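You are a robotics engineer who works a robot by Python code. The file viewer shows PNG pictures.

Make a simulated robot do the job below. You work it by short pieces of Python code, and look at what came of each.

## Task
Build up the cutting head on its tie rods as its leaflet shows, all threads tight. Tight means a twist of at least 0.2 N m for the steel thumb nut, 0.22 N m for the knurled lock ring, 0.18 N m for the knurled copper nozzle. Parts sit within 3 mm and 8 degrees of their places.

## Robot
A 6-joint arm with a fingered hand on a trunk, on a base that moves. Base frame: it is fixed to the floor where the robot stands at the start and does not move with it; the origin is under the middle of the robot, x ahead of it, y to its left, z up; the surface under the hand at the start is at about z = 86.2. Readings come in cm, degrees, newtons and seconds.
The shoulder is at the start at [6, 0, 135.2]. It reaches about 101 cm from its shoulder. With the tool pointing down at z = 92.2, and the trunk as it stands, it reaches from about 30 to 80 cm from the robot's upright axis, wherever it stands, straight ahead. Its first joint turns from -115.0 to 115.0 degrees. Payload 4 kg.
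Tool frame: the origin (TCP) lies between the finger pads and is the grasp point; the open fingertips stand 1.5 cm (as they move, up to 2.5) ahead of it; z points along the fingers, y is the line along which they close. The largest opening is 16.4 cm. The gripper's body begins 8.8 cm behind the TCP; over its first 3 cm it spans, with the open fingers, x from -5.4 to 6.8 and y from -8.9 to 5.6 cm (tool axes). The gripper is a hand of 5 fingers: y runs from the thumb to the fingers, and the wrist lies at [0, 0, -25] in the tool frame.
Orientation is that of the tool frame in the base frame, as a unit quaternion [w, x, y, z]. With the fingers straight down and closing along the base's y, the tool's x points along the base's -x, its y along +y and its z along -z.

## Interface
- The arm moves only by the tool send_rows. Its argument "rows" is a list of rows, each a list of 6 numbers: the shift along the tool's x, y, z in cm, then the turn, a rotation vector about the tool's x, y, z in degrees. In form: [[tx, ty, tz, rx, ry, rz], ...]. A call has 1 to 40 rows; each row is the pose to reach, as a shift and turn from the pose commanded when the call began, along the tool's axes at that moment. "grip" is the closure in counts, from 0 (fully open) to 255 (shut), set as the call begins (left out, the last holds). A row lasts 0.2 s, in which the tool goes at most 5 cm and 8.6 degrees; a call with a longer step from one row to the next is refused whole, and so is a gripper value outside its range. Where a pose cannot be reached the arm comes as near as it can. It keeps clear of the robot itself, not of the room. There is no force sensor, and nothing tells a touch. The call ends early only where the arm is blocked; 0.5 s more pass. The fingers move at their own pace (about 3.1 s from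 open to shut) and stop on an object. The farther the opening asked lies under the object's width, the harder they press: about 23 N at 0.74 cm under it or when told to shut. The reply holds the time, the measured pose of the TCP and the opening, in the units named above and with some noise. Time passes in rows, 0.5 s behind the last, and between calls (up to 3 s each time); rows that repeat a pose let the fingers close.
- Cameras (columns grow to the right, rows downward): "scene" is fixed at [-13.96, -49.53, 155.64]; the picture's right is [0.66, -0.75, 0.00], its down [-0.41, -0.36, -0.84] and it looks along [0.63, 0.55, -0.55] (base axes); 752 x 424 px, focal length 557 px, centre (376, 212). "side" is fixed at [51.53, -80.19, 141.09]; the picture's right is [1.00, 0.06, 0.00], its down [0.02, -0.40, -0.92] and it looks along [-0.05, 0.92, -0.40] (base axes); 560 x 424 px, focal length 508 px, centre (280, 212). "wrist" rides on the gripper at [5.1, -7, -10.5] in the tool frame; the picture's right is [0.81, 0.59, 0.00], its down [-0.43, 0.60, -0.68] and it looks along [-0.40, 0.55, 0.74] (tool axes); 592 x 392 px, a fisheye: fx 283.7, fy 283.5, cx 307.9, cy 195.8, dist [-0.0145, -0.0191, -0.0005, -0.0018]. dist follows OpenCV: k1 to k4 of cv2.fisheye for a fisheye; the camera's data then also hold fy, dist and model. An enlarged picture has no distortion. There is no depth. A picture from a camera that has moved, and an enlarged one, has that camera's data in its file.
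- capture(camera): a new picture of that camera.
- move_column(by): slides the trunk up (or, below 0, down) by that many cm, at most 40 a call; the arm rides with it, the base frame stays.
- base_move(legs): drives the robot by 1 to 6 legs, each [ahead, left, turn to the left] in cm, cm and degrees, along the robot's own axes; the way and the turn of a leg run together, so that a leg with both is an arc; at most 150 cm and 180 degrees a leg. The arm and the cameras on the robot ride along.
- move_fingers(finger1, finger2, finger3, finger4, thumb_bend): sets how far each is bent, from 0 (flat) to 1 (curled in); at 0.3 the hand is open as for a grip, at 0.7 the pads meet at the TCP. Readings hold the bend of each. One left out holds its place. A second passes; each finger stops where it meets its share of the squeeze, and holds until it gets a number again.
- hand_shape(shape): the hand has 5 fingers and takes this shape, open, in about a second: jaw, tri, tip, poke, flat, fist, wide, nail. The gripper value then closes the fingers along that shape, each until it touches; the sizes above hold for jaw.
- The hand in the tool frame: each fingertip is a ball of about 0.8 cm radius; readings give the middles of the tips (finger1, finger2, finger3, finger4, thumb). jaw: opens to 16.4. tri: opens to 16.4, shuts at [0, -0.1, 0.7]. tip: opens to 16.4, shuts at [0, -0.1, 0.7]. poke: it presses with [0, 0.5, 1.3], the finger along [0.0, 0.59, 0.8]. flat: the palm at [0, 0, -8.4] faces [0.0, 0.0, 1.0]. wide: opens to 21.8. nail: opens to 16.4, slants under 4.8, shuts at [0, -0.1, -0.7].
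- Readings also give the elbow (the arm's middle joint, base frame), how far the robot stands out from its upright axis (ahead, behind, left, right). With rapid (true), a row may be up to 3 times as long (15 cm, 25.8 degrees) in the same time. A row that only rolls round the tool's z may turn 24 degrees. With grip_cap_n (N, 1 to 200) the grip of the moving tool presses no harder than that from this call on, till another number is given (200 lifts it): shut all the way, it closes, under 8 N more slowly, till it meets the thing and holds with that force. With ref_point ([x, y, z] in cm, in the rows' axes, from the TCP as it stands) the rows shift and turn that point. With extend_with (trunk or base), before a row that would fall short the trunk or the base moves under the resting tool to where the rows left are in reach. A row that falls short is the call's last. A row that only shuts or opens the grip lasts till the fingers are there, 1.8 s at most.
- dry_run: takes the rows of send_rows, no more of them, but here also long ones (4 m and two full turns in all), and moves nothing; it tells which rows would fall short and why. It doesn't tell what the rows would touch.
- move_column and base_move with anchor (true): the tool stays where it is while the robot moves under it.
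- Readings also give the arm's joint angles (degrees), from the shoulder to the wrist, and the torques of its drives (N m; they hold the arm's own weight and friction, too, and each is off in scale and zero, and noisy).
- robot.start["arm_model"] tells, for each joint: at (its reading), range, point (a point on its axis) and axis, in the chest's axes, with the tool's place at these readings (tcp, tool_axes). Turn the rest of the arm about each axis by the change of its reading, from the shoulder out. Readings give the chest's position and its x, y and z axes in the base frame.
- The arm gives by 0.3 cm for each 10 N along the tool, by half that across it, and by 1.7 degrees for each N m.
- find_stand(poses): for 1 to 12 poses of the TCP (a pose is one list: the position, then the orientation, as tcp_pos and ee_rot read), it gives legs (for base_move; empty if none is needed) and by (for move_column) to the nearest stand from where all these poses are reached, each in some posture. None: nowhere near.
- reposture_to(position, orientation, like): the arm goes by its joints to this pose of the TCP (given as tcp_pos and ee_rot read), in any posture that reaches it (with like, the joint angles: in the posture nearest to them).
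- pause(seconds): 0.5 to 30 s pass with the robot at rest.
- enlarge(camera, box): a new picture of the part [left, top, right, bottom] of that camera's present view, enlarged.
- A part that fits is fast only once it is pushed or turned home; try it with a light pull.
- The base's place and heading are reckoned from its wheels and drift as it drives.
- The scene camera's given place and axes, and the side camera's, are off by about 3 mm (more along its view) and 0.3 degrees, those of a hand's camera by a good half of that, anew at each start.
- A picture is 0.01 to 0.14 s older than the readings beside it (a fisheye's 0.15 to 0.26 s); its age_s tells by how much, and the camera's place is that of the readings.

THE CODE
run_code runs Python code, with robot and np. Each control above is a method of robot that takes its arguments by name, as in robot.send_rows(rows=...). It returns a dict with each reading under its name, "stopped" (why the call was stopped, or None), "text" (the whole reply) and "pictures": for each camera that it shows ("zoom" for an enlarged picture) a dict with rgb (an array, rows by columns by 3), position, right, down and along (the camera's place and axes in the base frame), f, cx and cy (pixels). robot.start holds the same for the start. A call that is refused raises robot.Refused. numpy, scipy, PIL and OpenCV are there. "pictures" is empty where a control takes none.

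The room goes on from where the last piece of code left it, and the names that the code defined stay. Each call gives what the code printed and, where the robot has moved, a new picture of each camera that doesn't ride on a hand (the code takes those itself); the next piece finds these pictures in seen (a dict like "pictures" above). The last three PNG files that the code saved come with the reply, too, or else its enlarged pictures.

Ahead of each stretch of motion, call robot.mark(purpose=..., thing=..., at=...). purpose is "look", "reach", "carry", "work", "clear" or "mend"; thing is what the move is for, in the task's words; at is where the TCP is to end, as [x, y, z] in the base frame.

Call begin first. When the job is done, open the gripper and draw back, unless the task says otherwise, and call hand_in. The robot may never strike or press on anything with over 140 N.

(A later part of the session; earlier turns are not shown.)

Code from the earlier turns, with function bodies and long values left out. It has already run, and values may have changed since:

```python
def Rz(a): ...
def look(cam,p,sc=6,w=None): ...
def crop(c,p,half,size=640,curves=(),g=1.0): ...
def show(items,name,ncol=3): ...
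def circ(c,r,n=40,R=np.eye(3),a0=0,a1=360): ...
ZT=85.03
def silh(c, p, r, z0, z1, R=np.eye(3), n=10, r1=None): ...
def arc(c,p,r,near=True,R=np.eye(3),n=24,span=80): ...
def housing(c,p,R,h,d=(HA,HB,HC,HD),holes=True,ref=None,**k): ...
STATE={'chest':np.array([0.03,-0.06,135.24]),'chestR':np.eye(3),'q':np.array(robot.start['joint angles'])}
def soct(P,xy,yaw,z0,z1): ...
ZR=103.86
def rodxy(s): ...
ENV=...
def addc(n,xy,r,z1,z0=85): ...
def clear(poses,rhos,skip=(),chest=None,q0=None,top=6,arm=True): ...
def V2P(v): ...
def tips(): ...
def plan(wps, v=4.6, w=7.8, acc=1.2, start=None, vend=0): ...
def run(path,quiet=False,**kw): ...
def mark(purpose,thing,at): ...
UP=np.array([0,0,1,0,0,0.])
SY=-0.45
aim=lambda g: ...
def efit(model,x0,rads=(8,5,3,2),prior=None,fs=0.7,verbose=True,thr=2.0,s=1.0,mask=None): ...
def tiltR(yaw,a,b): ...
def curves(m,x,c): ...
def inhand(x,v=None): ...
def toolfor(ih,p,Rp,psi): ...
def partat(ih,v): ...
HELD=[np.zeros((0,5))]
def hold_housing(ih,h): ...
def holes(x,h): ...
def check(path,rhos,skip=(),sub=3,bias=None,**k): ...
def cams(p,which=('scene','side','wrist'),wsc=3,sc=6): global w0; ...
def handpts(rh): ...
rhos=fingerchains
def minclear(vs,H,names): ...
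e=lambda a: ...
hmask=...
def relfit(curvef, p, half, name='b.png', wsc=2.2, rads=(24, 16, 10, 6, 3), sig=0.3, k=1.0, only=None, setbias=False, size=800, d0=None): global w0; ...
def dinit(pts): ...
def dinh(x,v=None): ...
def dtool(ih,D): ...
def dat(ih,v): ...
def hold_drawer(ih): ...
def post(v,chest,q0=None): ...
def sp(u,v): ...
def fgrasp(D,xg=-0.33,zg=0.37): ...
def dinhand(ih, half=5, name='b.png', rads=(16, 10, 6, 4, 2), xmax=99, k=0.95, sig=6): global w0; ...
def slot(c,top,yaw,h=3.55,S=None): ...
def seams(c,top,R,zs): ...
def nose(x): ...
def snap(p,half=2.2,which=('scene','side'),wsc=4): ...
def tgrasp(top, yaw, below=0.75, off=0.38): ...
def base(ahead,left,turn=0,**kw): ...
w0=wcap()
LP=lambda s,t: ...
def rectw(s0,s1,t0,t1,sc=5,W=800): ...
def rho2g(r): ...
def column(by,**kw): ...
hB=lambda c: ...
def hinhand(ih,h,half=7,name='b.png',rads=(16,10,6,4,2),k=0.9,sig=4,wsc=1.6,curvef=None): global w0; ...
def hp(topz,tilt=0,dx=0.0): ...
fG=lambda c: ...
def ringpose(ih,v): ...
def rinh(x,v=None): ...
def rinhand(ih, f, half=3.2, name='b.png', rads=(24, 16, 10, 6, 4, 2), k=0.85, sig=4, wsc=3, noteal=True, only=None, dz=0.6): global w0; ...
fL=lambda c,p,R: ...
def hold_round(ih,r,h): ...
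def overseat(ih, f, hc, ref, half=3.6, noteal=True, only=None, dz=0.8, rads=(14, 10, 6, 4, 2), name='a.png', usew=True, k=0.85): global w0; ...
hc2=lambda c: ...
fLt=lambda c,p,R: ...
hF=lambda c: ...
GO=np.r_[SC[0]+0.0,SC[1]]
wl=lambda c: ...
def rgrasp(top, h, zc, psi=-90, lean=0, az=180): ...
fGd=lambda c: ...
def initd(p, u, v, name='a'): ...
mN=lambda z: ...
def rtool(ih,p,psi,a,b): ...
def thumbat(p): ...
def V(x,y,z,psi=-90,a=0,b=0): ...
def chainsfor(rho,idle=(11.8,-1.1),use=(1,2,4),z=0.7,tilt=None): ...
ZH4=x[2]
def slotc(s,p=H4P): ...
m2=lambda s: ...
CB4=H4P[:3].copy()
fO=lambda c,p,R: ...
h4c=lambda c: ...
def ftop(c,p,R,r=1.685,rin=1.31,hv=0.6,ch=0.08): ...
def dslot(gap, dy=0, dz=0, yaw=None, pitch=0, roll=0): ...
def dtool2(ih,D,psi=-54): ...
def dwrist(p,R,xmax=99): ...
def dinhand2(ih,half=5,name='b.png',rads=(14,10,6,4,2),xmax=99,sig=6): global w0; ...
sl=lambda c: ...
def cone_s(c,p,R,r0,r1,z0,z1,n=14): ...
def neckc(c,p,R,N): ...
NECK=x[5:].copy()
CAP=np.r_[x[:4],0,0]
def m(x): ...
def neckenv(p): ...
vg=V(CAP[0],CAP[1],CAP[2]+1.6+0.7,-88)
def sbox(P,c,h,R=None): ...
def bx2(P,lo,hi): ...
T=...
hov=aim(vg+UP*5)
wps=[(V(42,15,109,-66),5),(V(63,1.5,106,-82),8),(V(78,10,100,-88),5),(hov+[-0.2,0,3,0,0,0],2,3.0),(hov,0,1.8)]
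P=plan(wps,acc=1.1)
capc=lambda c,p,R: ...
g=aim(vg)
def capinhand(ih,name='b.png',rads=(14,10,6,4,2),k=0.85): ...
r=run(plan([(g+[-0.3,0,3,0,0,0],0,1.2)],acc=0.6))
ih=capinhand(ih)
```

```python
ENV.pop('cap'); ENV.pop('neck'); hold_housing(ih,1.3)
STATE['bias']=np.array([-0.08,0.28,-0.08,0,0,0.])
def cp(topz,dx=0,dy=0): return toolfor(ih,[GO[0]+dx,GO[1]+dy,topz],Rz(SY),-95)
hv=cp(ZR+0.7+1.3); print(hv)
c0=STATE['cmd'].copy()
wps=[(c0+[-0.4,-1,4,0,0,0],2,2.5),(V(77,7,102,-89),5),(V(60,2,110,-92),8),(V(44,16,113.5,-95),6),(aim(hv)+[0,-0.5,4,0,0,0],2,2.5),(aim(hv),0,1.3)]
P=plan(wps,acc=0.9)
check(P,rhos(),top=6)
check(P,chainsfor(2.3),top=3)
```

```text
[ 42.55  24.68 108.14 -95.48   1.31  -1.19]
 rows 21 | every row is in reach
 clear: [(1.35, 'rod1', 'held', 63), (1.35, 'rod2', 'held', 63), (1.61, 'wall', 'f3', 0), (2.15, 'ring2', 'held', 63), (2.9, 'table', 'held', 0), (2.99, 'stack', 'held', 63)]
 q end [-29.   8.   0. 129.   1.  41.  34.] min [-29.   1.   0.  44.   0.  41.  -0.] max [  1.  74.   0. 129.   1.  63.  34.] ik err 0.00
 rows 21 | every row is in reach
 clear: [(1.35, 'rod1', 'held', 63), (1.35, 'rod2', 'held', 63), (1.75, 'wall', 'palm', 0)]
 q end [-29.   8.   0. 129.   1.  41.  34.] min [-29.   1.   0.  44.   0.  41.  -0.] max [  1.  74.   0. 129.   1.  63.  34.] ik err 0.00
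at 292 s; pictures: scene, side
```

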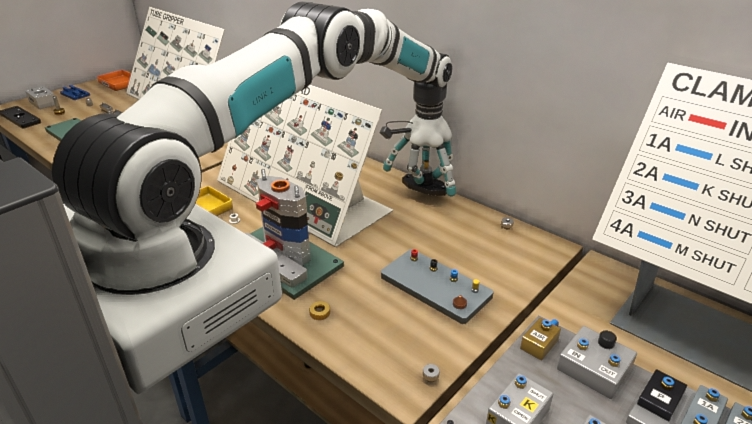

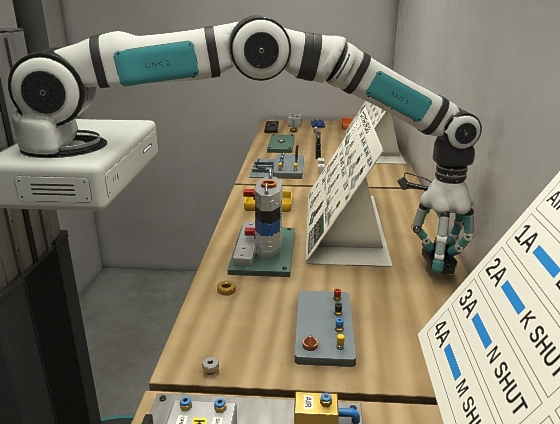

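```python
r=run(P)
ih=capinhand(ih)
def capstate(name='a.png',rads=(10,6,4,2)):
    global w0
    x0=partat(ih,STATE['cmd']+STATE['bias']); cs=cams(x0[:3]+[0,0,1],which=('scene','side'),sc=5)
    m=lambda x:[(c,cv) for c in cs for cv in capc(c,x[:3],tiltR(*x[3:6]))]
    x=efit(m,x0,rads=rads,prior=lambda x:(x[4:6]-x0[4:6])/2,mask=hmask(k=0.9)); print('cap',x,'\n holes',holes(x,1.3))
    cw=look('wrist',x[:3],sc=1.8,w=w0)
    show([crop(c,x[:3]+[0,0,0.5],7,640,curves=curves(m,x,c),g=0.7) for c in cs]+[crop(cw,x[:3],7,640,g=0.7)],name); return x
x=capstate()
```

```text
t 296.9 stopped None | meas [ 42.66  24.3  108.42 -95.68   1.35  -1.07] off [ 0.03 -0.1   0.2  -0.2   0.04  0.12] | w 3.13 bend [0.27, 0.63, 0.63, 0.27, 0.62]
   q [-28.6, 8.3, 0.0, 129.0, 0.7, 41.0, 33.8] tq [-0.37, -14.91, 0.13, -6.18, 0.14, -0.06, 0.04]
  fit: n 231 of 334 med 0.29 in1px 0.84
  tips on part [[-2.07, 9.17, 2.06], [1.92, 1.24, 1.8], [1.65, -1.55, 1.75], [-3.66, -8.59, 1.69], [-2.18, 0.22, 1.77]] 
  in an upright hand: [-0.01 -0.08 -2.35  5.05 -1.29  0.54]
  fit: n 439 of 708 med 0.56 in1px 0.76
cap [ 42.63  24.58 105.9   -0.52   0.12  -0.39] 
 holes [array([ 0.06, -0.09,  0.73]), array([ 0.08, -0.09,  0.75])]
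at 297 s; pictures: scene, side, b.png, a.png
```

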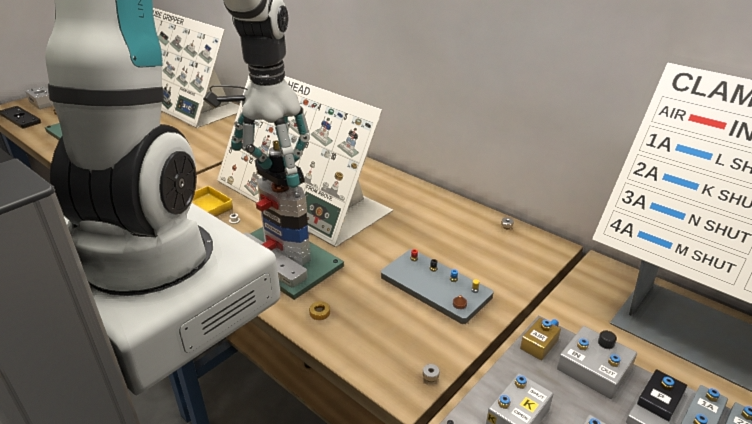

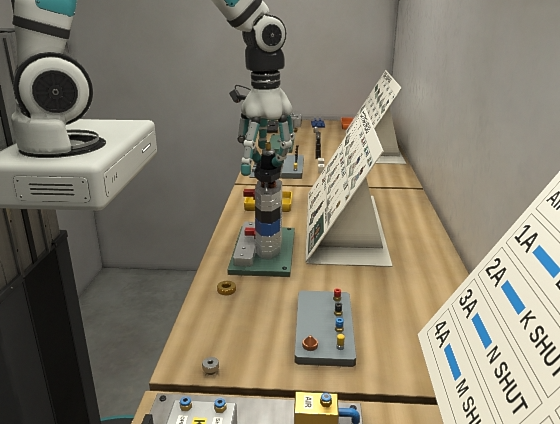

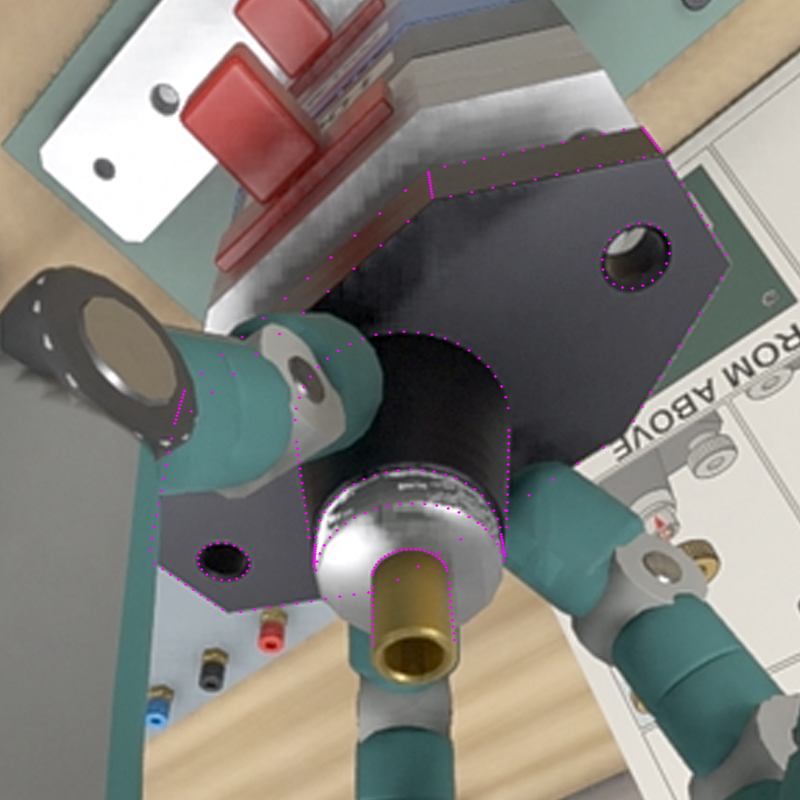

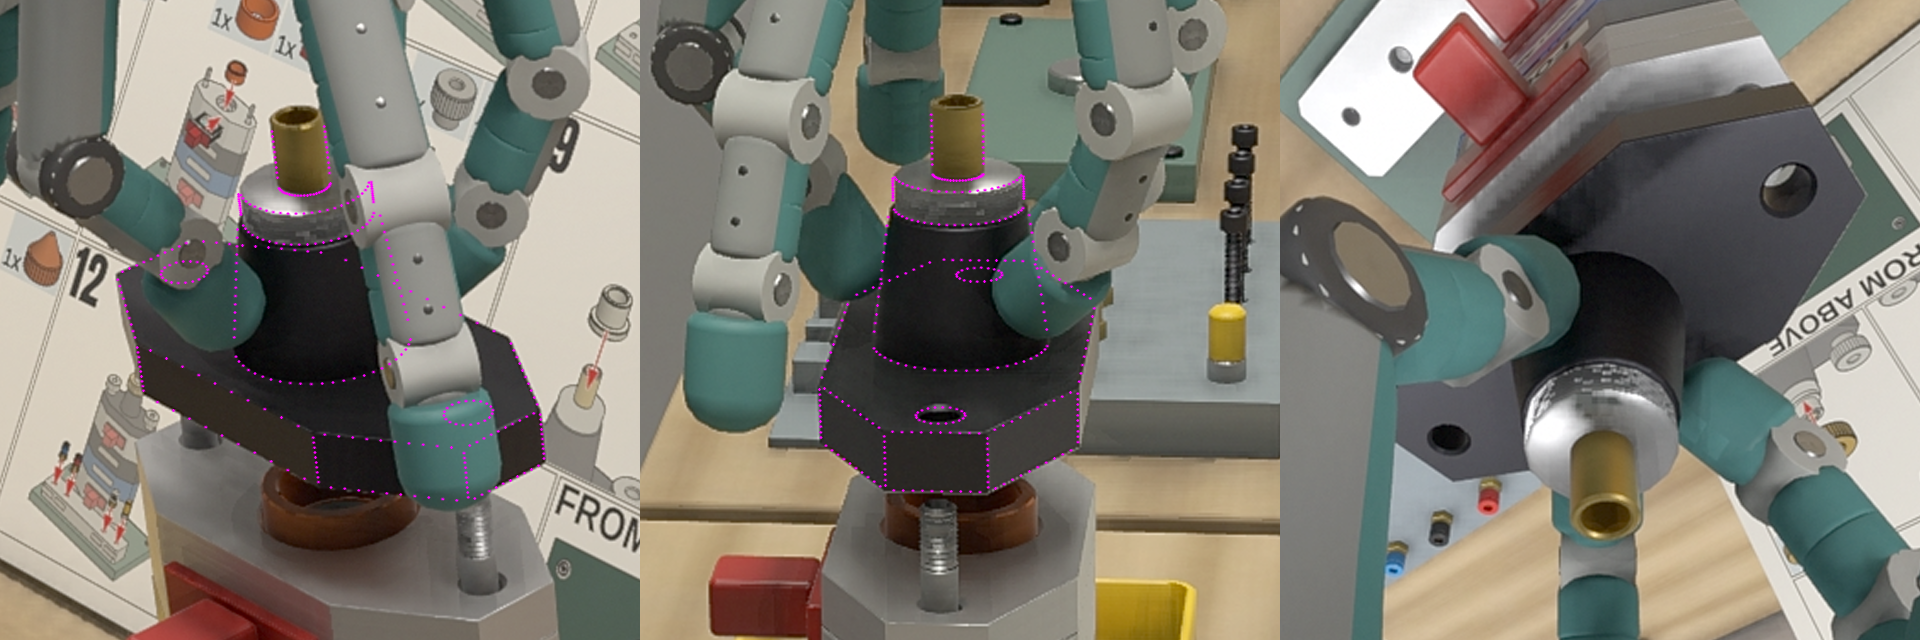

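```python
STATE['bias']=toolfor(ih,x[:3],tiltR(*x[3:6]),-95)-STATE['cmd']; print(STATE['bias'])
g=STATE['cmd']+[-0.07,0.07,-0.55,0.07,0,0]
r=run(plan([(g,0,0.35)],acc=0.4))
x=capstate(); h=holes(x,1.3); off=(h[0]+h[1])/2
if np.hypot(*off[:2])<0.11:
    g=STATE['cmd']+[-off[0]*0.7,-off[1]*0.5,-off[2]-0.8,0,0,0]
    r=run(plan([(g,0,0.3)],acc=0.4)); x=capstate(name='b.png')
```

```text
[-0.02  0.2   0.04 -0.1   0.14  0.27]
t 297.7 stopped None | meas [ 42.54  24.46 107.74 -95.68   1.35  -1.07] off [-0.02 -0.01  0.07 -0.27  0.04  0.12] | w 3.13 bend [0.27, 0.63, 0.63, 0.27, 0.62]
   q [-28.8, 8.9, 0.0, 129.4, 0.6, 40.1, 33.9] tq [-0.51, -15.36, 0.03, -5.78, 0.07, -0.13, 0.09]
  fit: n 443 of 708 med 0.52 in1px 0.83
cap [ 42.46  24.65 105.31   0.32   0.1   -0.31] 
 holes [array([-0.04, -0.02,  0.14]), array([-0.17, -0.02,  0.15])]
t 299.0 stopped None | meas [ 42.71  24.37 106.74 -95.68   1.35  -1.07] off [ 0.07 -0.11  0.02 -0.27  0.04  0.12] | w 3.13 bend [0.27, 0.63, 0.63, 0.27, 0.62]
   q [-28.6, 10.2, 0.0, 129.5, 0.7, 38.6, 33.7] tq [-0.42, -15.05, -0.01, -5.74, 0.08, -0.03, 0.07]
  fit: n 445 of 708 med 0.50 in1px 0.83
cap [ 42.6   24.63 104.34   0.01   0.26  -0.32] 
 holes [array([ 0.07, -0.04, -0.84]), array([-0.01, -0.04, -0.8 ])]
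at 299 s; pictures: scene, side, a.png, b.png
```

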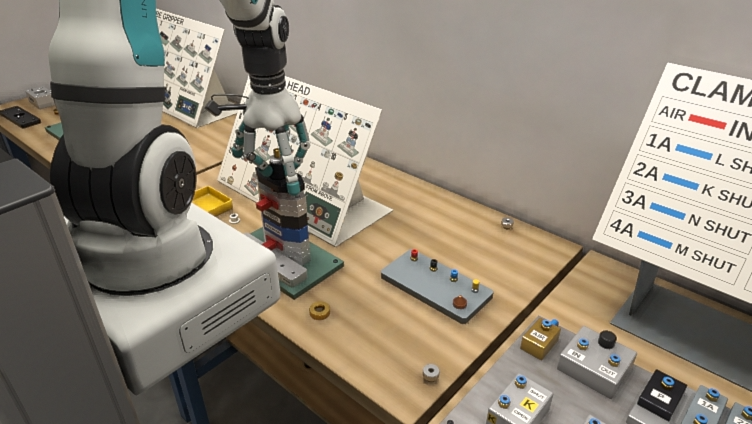

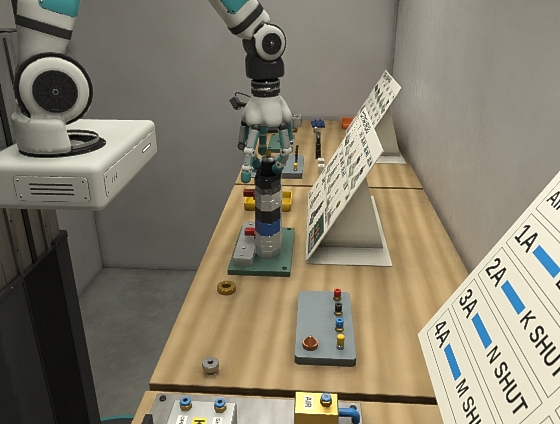

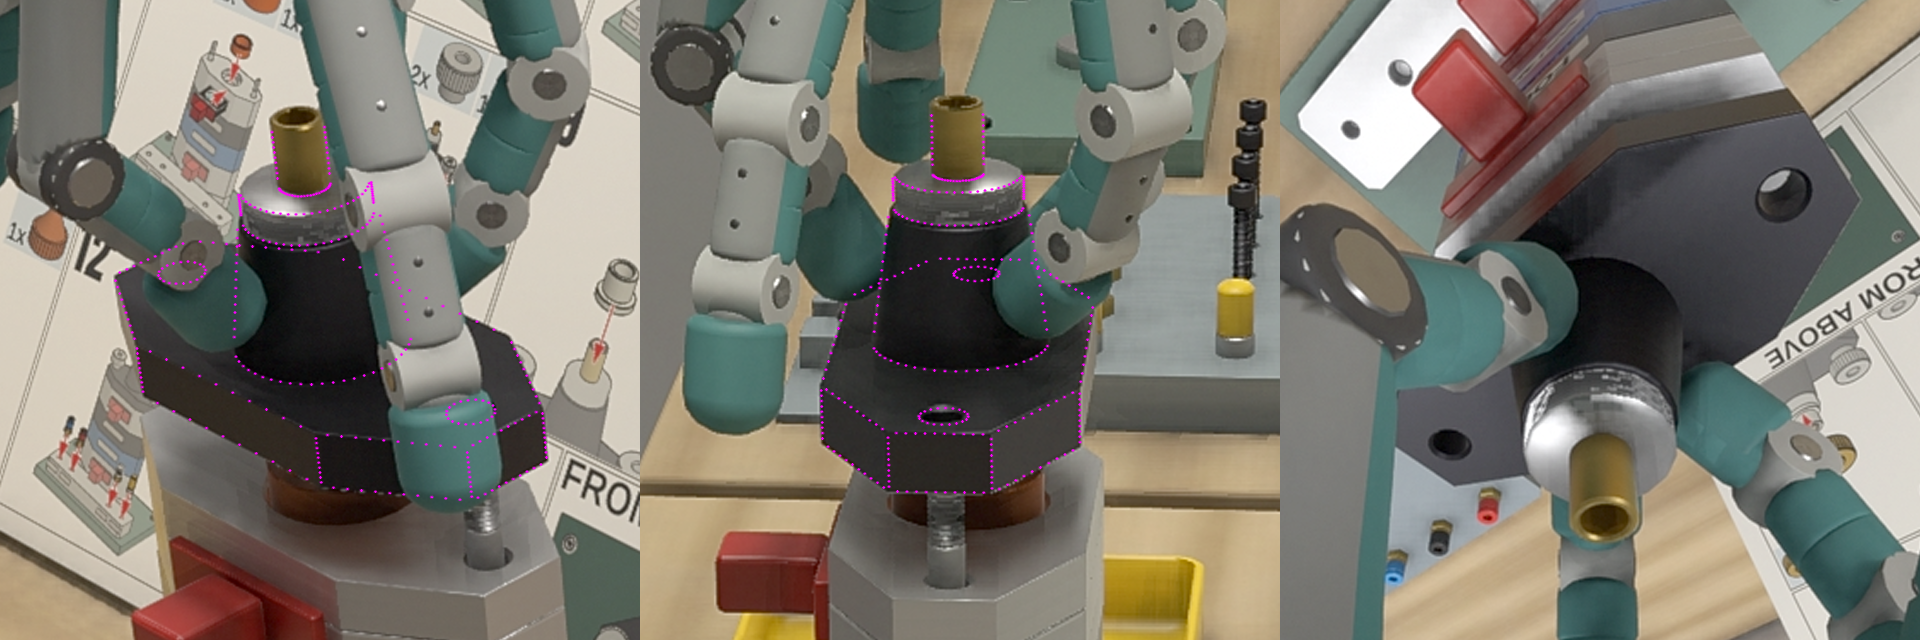

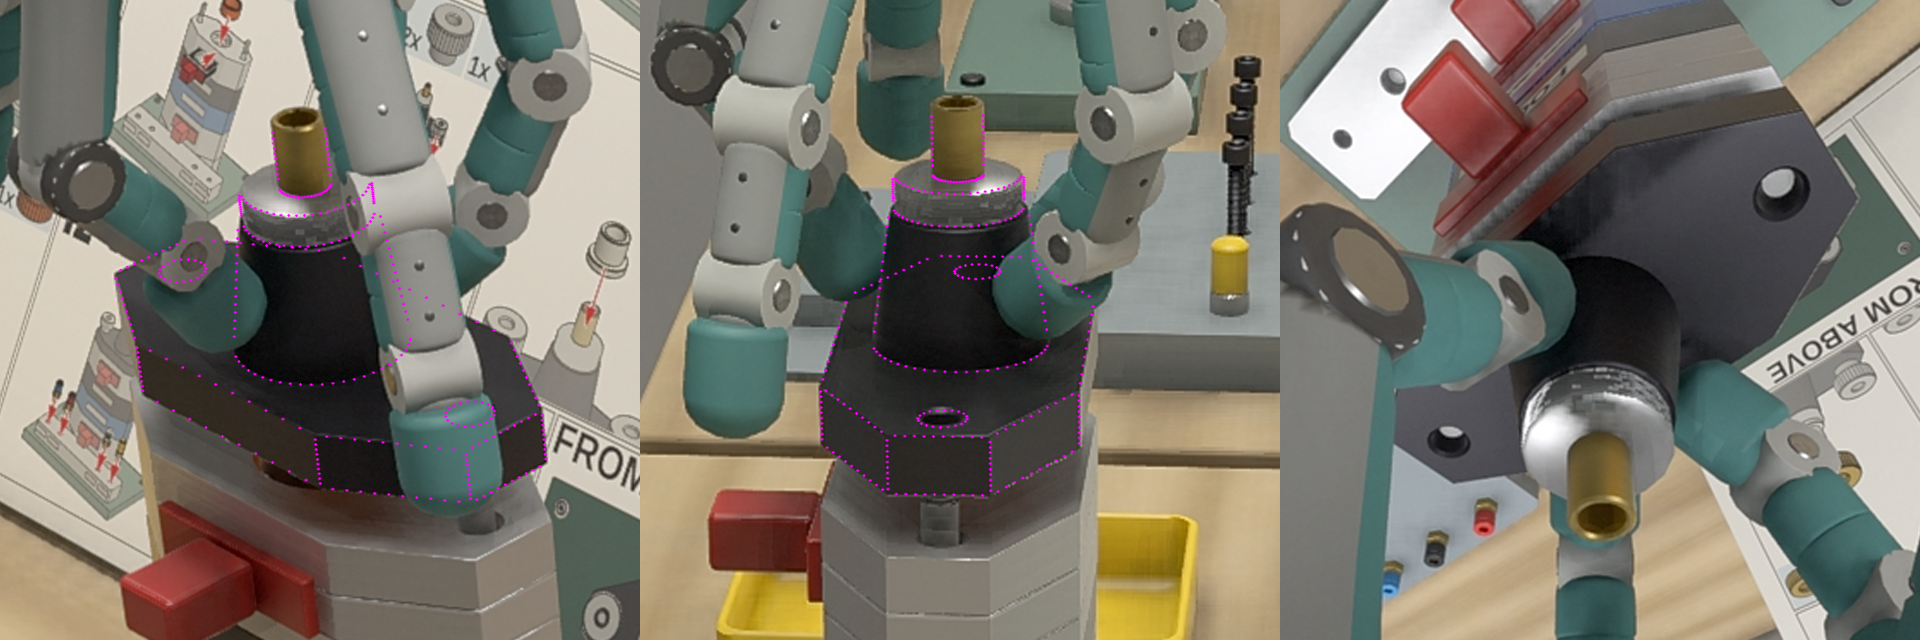

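```python
g=STATE['cmd']+[-0.03,0.0,-(104.34-(ZH4+1.3))-0.08,-0.2,0,0]
r=run(plan([(g,0,0.4)],acc=0.4)); x=capstate(); print(x[2]-1.3-ZH4)
```

```text
t 300.4 stopped None | meas [ 42.57  24.59 106.04 -95.68   1.37  -1.39] off [-0.04  0.11  0.87 -0.07  0.06 -0.21] | w 3.13 bend [0.27, 0.66, 0.65, 0.27, 0.63]
   q [-28.8, 11.2, 0.0, 129.8, 0.7, 37.0, 33.9] tq [0.35, -9.29, 0.03, -2.59, 0.16, 0.22, 0.03]
  fit: n 403 of 708 med 0.49 in1px 0.84
cap [ 42.53  24.65 102.95  -0.16   0.3    0.03] 
 holes [array([-0.02, -0.01, -2.23]), array([-0.07, -0.01, -2.18])]
0.08045823101319627
at 300 s; pictures: scene, side, a.png
```

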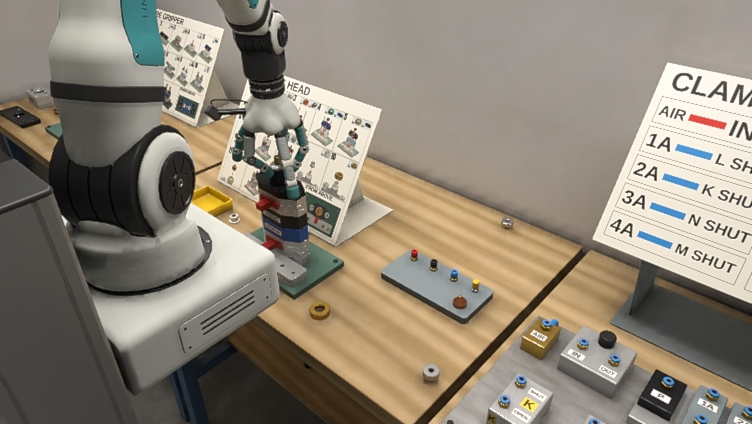

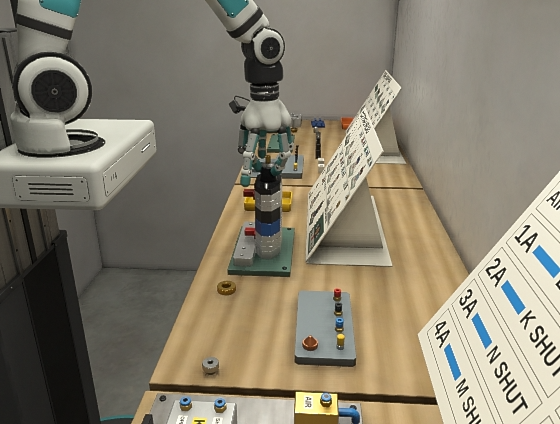

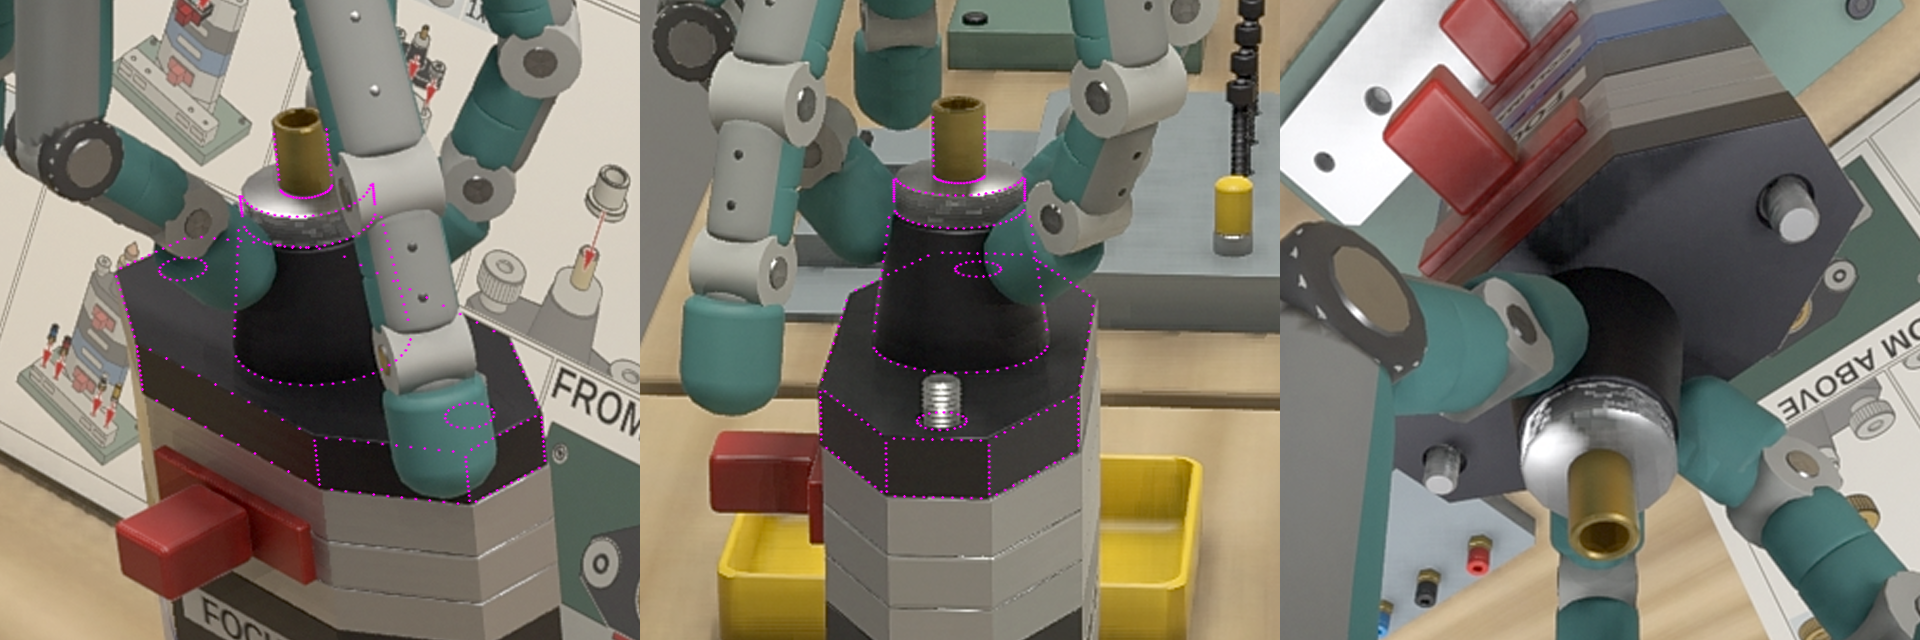

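```python
c0=STATE['cmd'].copy(); up=V(42.4,23.5,112,-97)
mark('clear','black cap',up); HELD[0]=np.zeros((0,5))
r=run([c0+UP*0.5,c0+UP*0.8,c0+UP*0.85],grip=175,quiet=True); print(tips()[0])
r=run(plan([(c0+UP*4.5,1.5,2.0),(up,0,3.0)],acc=1.0))
cs=cams([42.56,24.65,104],which=('scene','side'),sc=6)
m=lambda x:[(c,cv) for c in cs for cv in capc(c,x[:3],tiltR(*x[3:6]))]
x=efit(m,np.r_[x[:4],0,0],rads=(8,5,3,2),prior=lambda x:x[4:6]/0.3); print(x); CT=x.copy()
show([crop(c,CT[:3]+[0,0,1],6.5,950,curves=curves(m,x,c),g=0.7) for c in cs],'a.png')
N1=np.array([36.48,-16.48,86.97])
cs=cams(N1,which=('scene','side')); show([crop(c,N1-[0,0,1],2.2,800,g=0.8) for c in cs],'b.png')
```

```text
[11.53  3.15  3.29 11.46  3.2 ]
t 302.9 stopped None | meas [ 42.38  23.47 112.01 -96.89   0.01  -0.16] off [-0.02 -0.03  0.01  0.11  0.01 -0.16] | w 5.11 bend [0.0, 0.58, 0.58, 0.1, 0.57]
   q [-28.0, 4.0, 0.0, 127.6, -0.1, 48.3, 34.9] tq [0.03, -12.07, 0.35, -5.08, 0.06, 0.06, -0.03]
  fit: n 634 of 708 med 0.55 in1px 0.78
[ 42.58  24.62 102.96  -0.3    0.24  -0.  ]
at 303 s; pictures: scene, side, a.png, b.png
```

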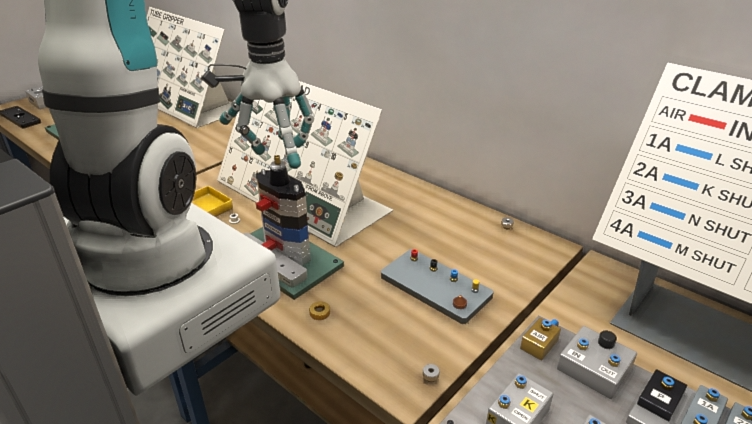

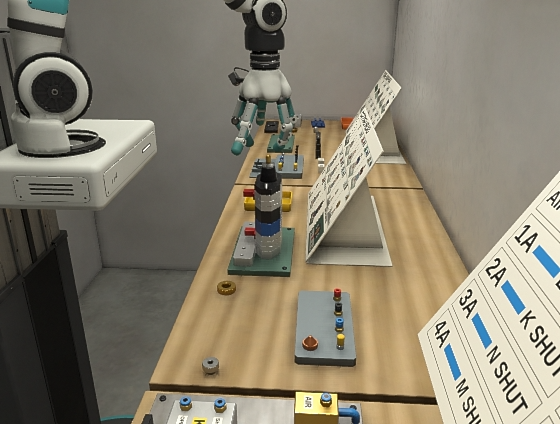

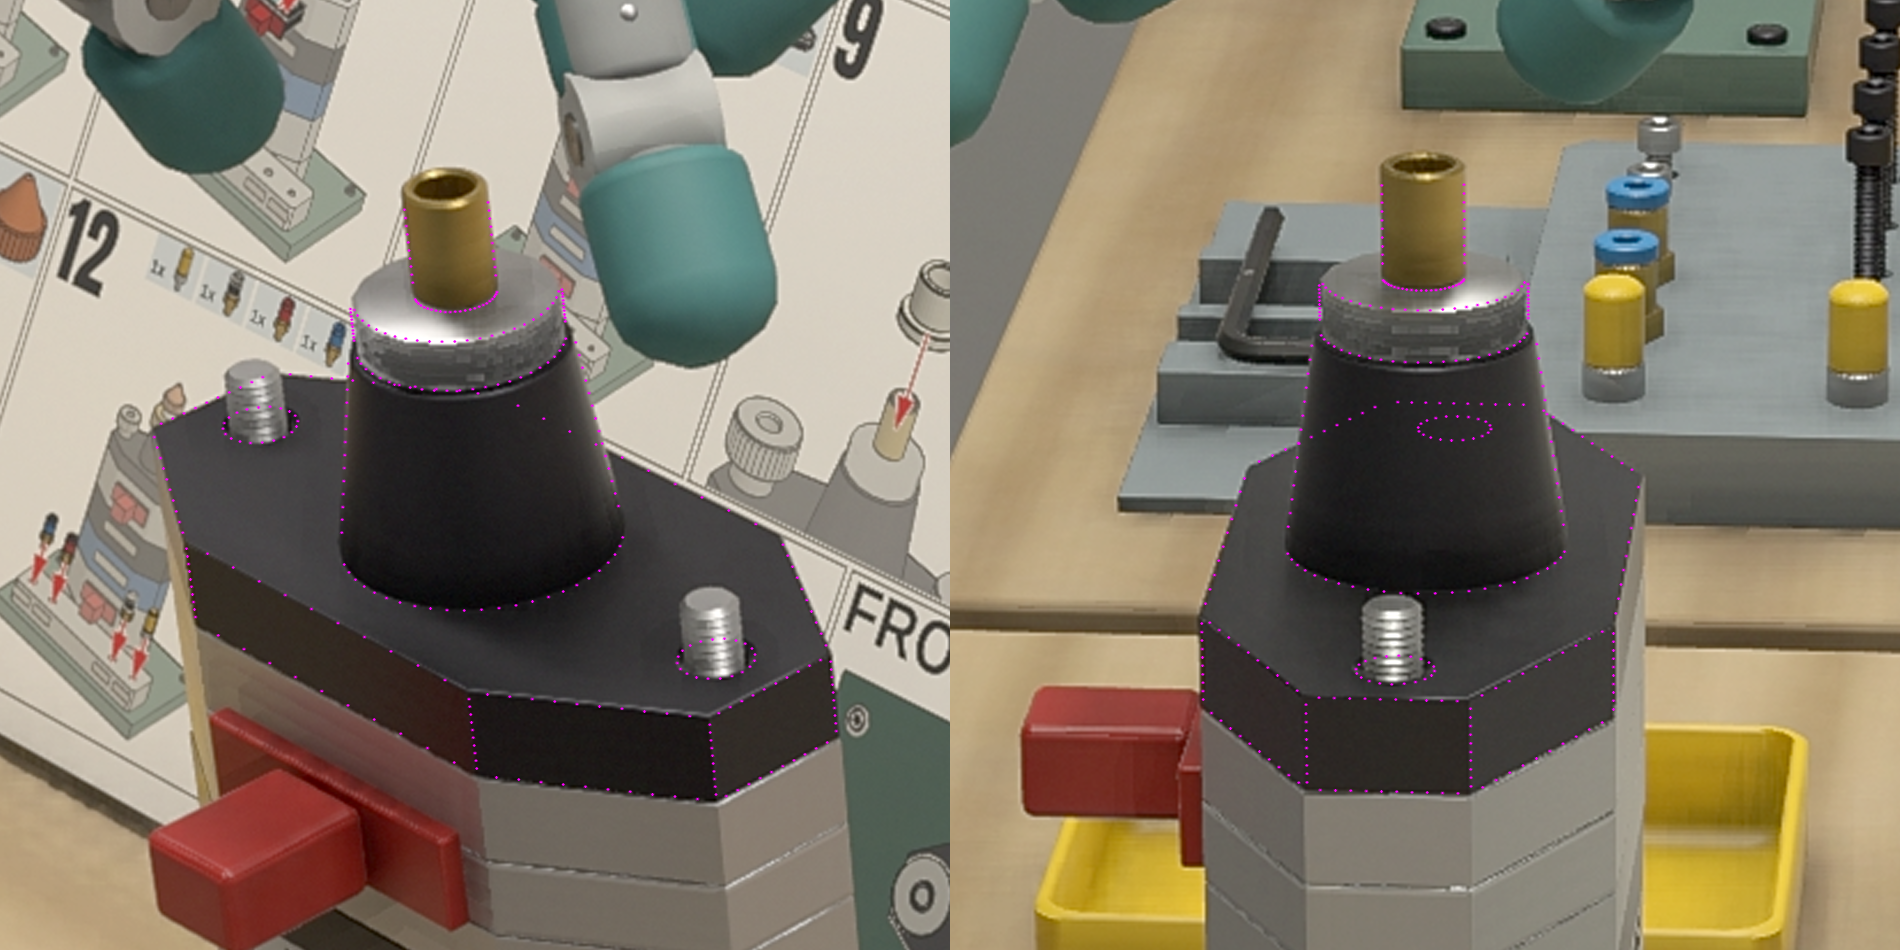

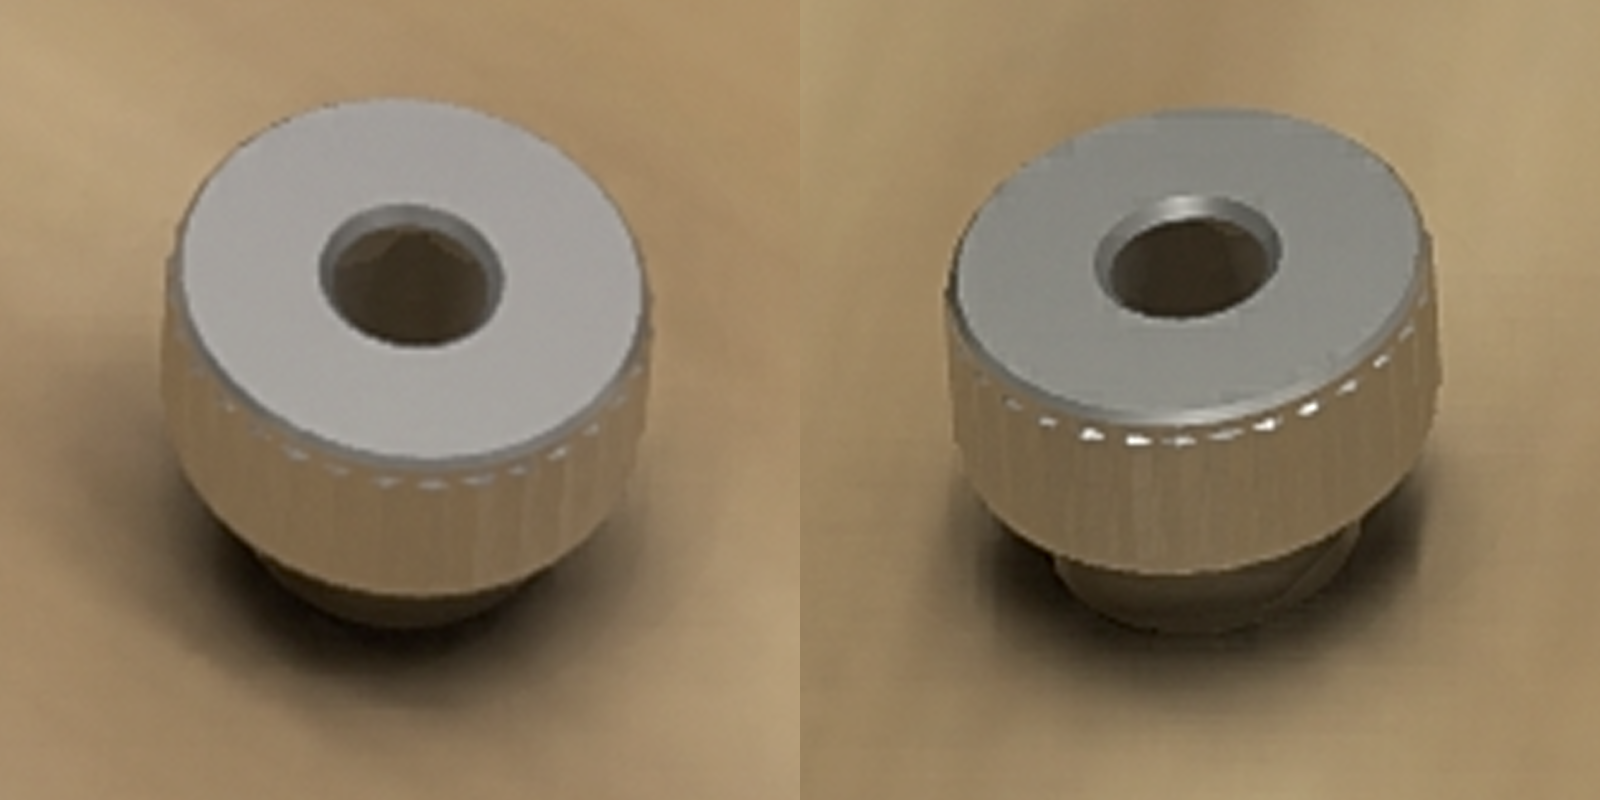

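```python
ZC=102.96
cs=cams([42.56,22,104],which=('scene','side'),sc=6); cs2=cams([42.56,29,104],which=('scene',),sc=6)
def rodc(c,p,r=0.41): return silh(c,p,r,-0.75,-0.12,np.eye(3))+[arc(c,p,r-0.06,False)]
m=lambda x:[(c,cv) for c in cs for cv in rodc(c,x[:3],x[3])]
x=efit(m,np.r_[rodxy(-1),ZR,0.41],rads=(6,4,2)); print('rod1',x,rodxy(-1)); RA=x[:3].copy()
it=[crop(c,RA,1.5,500,curves=curves(m,x,c),g=0.7) for c in cs]
m=lambda x:[(c,cv) for c in cs2 for cv in rodc(c,np.r_[x[0],x[1],RA[2]],0.41)]
x=efit(m,rodxy(1),rads=(6,4,2)); print('rod2',x,rodxy(1)); RB=np.r_[x,RA[2]]
it+=[crop(c,RB,1.5,500,curves=curves(m,x,c),g=0.7) for c in cs2]
cs=cams(N1,which=('scene','side'))
def nutc(c,p,R=np.eye(3),N=None,collar=True):
    r,hk,H,rc,rh=NUTD if N is None else N; p=np.asarray(p,float); ax=R[:,2]
    out=silh(c,p,r,-hk+0.1,-0.15,R)+[arc(c,p,r-0.08,False,R),arc(c,p-ax*hk,r-0.04,True,R),circ(p,rh,30,R)]
    return out+([arc(c,p-ax*H,rc-0.02,True,R)[6:-6]] if collar else [])
m=lambda x:[(c,cv) for c in cs for cv in nutc(c,x[:3],N=np.r_[x[3],x[4],x[2]-ZT,x[5],x[6]])]
x=efit(m,np.r_[N1,1.32,1.07,0.82,0.5],rads=(8,5,3,2)); print('nut',x); N1=x[:3].copy(); NUTD=np.r_[x[3],x[4],x[2]-ZT,x[5],x[6]]
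it+=[crop(c,N1-[0,0,1],2,500,curves=curves(m,x,c),g=0.8) for c in cs]
show(it,'a.png')
```

```text
fit: n 88 of 88 med 0.20 in1px 1.00
rod1 [ 42.52  19.83 103.87   0.4 ] [42.53 19.87]
  fit: n 43 of 44 med 0.23 in1px 0.95
rod2 [42.55 29.39] [42.61 29.47]
  fit: n 213 of 220 med 0.25 in1px 0.96
nut [ 36.47 -16.5   86.98   1.33   1.08   0.57   0.5 ]
at 303 s; pictures: a.png
```

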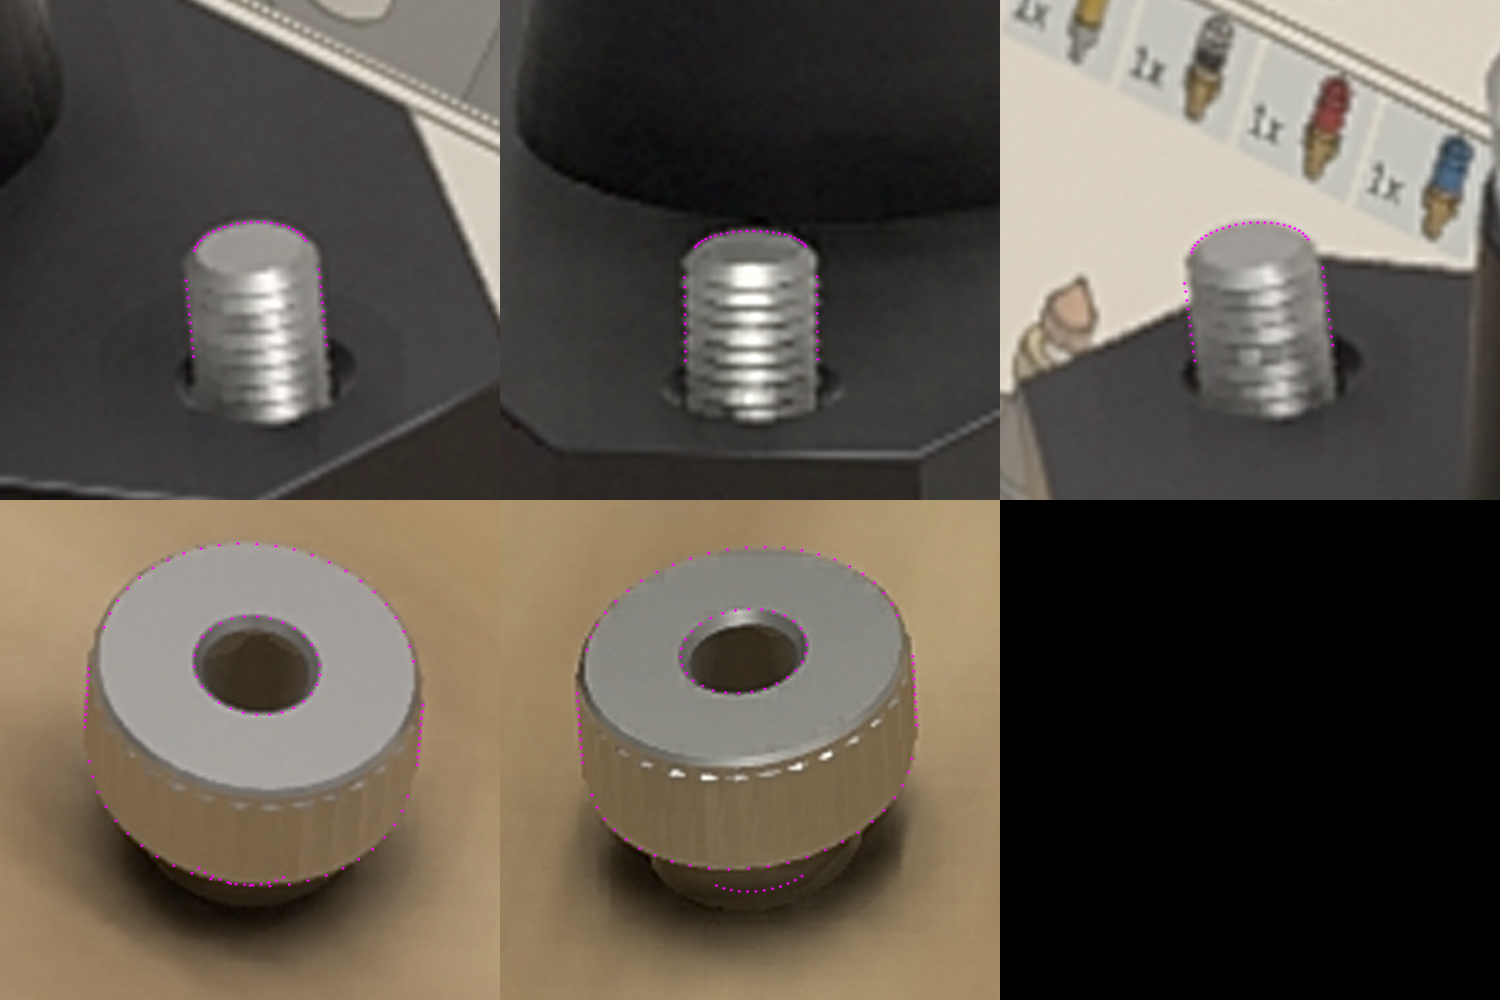

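```python
NUTD[3]=0.82; RB=np.array([42.57,29.42,103.87])
ENV.pop('ring2'); ENV['stack']=lambda P:soct(P,CT[:2],SY,85,ZC); ENV['neck']=neckenv(np.r_[CT[:2],ZC])
addc('rod1',RA[:2],0.4,RA[2]); addc('rod2',RB[:2],0.4,RB[2])
HELD[0]=np.zeros((0,5))
def vnut(top,psi,below=0.5): return V(top[0],top[1],top[2]-below+0.7,psi)
for rho in (1.95,2.6):
  H=handpts(chainsfor(rho))
  for ztop in (105.85,104.9):
    print(rho,ztop,[(p,minclear([vnut(np.r_[RA[:2],ztop],p)],H,['neck','rod2'])[0]) for p in list(range(-58,-78,-3))+list(range(-140,-160,-3))])
H=handpts(chainsfor(2.8)); names=[n for n in ENV if n not in('nut1','table','chest')]
for p in range(-260,-40,15): print(p,minclear([vnut(N1,p)],H,names),post(vnut(N1,p),STATE['chest']).round(0))
```

```text
1.95 105.85 [(-58, -0.12), (-61, -0.0), (-64, 0.13), (-67, 0.28), (-70, 0.43), (-73, 0.58), (-76, 0.74), (-140, 0.81), (-143, 0.65), (-146, 0.49), (-149, 0.34), (-152, 0.19), (-155, 0.05), (-158, -0.07)]
1.95 104.9 [(-58, -0.47), (-61, -0.29), (-64, -0.11), (-67, 0.07), (-70, 0.24), (-73, 0.4), (-76, 0.57), (-140, 0.64), (-143, 0.47), (-146, 0.31), (-149, 0.15), (-152, -0.04), (-155, -0.22), (-158, -0.39)]
2.6 105.85 [(-58, -0.35), (-61, -0.19), (-64, -0.02), (-67, 0.15), (-70, 0.31), (-73, 0.47), (-76, 0.63), (-140, 0.7), (-143, 0.54), (-146, 0.38), (-149, 0.22), (-152, 0.05), (-155, -0.12), (-158, -0.29)]
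2.6 104.9 [(-58, -0.62), (-61, -0.41), (-64, -0.19), (-67, -0.01), (-70, 0.17), (-73, 0.34), (-76, 0.51), (-140, 0.58), (-143, 0.42), (-146, 0.24), (-149, 0.07), (-152, -0.12), (-155, -0.32), (-158, -0.53)]
-260 (0.08, 'valveK', 'f1') [ 37.  38.   0. 131.   0.  10. 133.]
-245 (0.78, 'nplate', 'f1') [ 37.  38.   0. 131.   0.  10. 118.]
-230 (0.78, 'nplate', 'f1') [ 37.  38.   0. 131.   0.  10. 103.]
-215 (1.65, 'nplate', 'f2') [ 37.  38.   0. 131.   0.  10.  88.]
-200 (1.77, 'nplate', 'f2') [ 37.  38.   0. 131.   0.  10.  73.]
-185 (1.86, 'holder', 'f1') [ 37.  38.   0. 131.   0.  10.  58.]
-170 (1.97, 'nplate', 'f3') [ 37.  38.   0. 131.   0.  10.  43.]
-155 (1.7, 'nplate', 'f3') [ 37.  38.   0. 131.   0.  10.  28.]
-140 (1.65, 'nplate', 'f3') [ 37.  38.   0. 131.   0.  10.  13.]
-125 (1.82, 'nplate', 'f3') [ 37.  38.   0. 131.   0.  10.  -2.]
-110 (0.97, 'nplate', 'f4') [ 37.  38.   0. 131.   0.  10. -17.]
-95 (0.35, 'valveK', 'f4') [ 37.  38.   0. 131.   0.  10. -32.]
-80 (-1.18, 'valveK', 'f4') [ 37.  38.   0. 131.   0.  10. -47.]
-65 (-1.21, 'valveK', 'f4') [ 37.  38.   0. 131.   0.  10. -62.]
-50 (-0.44, 'valveK', 'f4') [ 37.  38.   0. 131.   0.  10. -77.]
at 303 s; pictures: none, as the robot has not moved
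```

```python
vg=vnut(N1,-140); STATE['bias']=np.array([-0.08,0.28,-0.05,0,0,0.])
hov=aim(vg+UP*2.6)
wps=[(V(40.5,8,108,-110),6),(hov+[0.3,1.5,7,4,0,0],4),(hov,0,2.0)]
P=plan(wps,acc=1.1)
check(P,chainsfor(2.8),top=5)
mark('reach','first steel thumb nut',vg)
r=run(P,grip=rho2g(2.8),grip_cap_n=30); print(tips())
t=relfit(lambda c:nutc(c,N1,collar=False),N1-[0,0,0.8],3.5,wsc=3,k=0.85)
```

```text
rows 16 | every row is in reach
 clear: [(1.41, 'neck', 'f1', 15), (1.76, 'nut1', 'thumb', 48), (3.12, 'nplate', 'f3', 48), (3.24, 'table', 'f2', 48), (3.73, 'rod1', 'f1', 19)]
 q end [ 37.  34.   0. 133.   0.  13.  13.] min [-28.   0.   0. 127.   0.  13.  12.] max [ 37.  34.   0. 143.   0.  48.  35.] ik err 0.00
t 307.1 stopped None | meas [  36.57  -16.79   89.86 -139.65    0.11   -0.04] off [ 0.02 -0.01  0.03  0.35  0.11 -0.04] | w 4.0 bend [0.0, 0.61, 0.6, 0.0, 0.6]
   q [37.0, 33.7, 0.0, 132.7, 0.5, 13.5, 12.3] tq [-0.35, -17.37, -0.09, -1.94, 0.17, -0.03, 0.02]
[[  11.82    2.68    2.8    11.82    2.81]
 [ -18.08   53.64  127.16 -161.92  -90.61]
 [  -1.19    0.76    0.58   -1.11    0.66]]
  fit: n 76 of 98 med 0.25 in1px 0.89
  camera moved by [-0.    0.1   0.16] true [  36.54  -16.85   89.92 -139.8     0.21   -0.02] true-cmd [-0.02 -0.07  0.09  0.2   0.21 -0.02]
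at 307 s; pictures: scene, side, b.png
```

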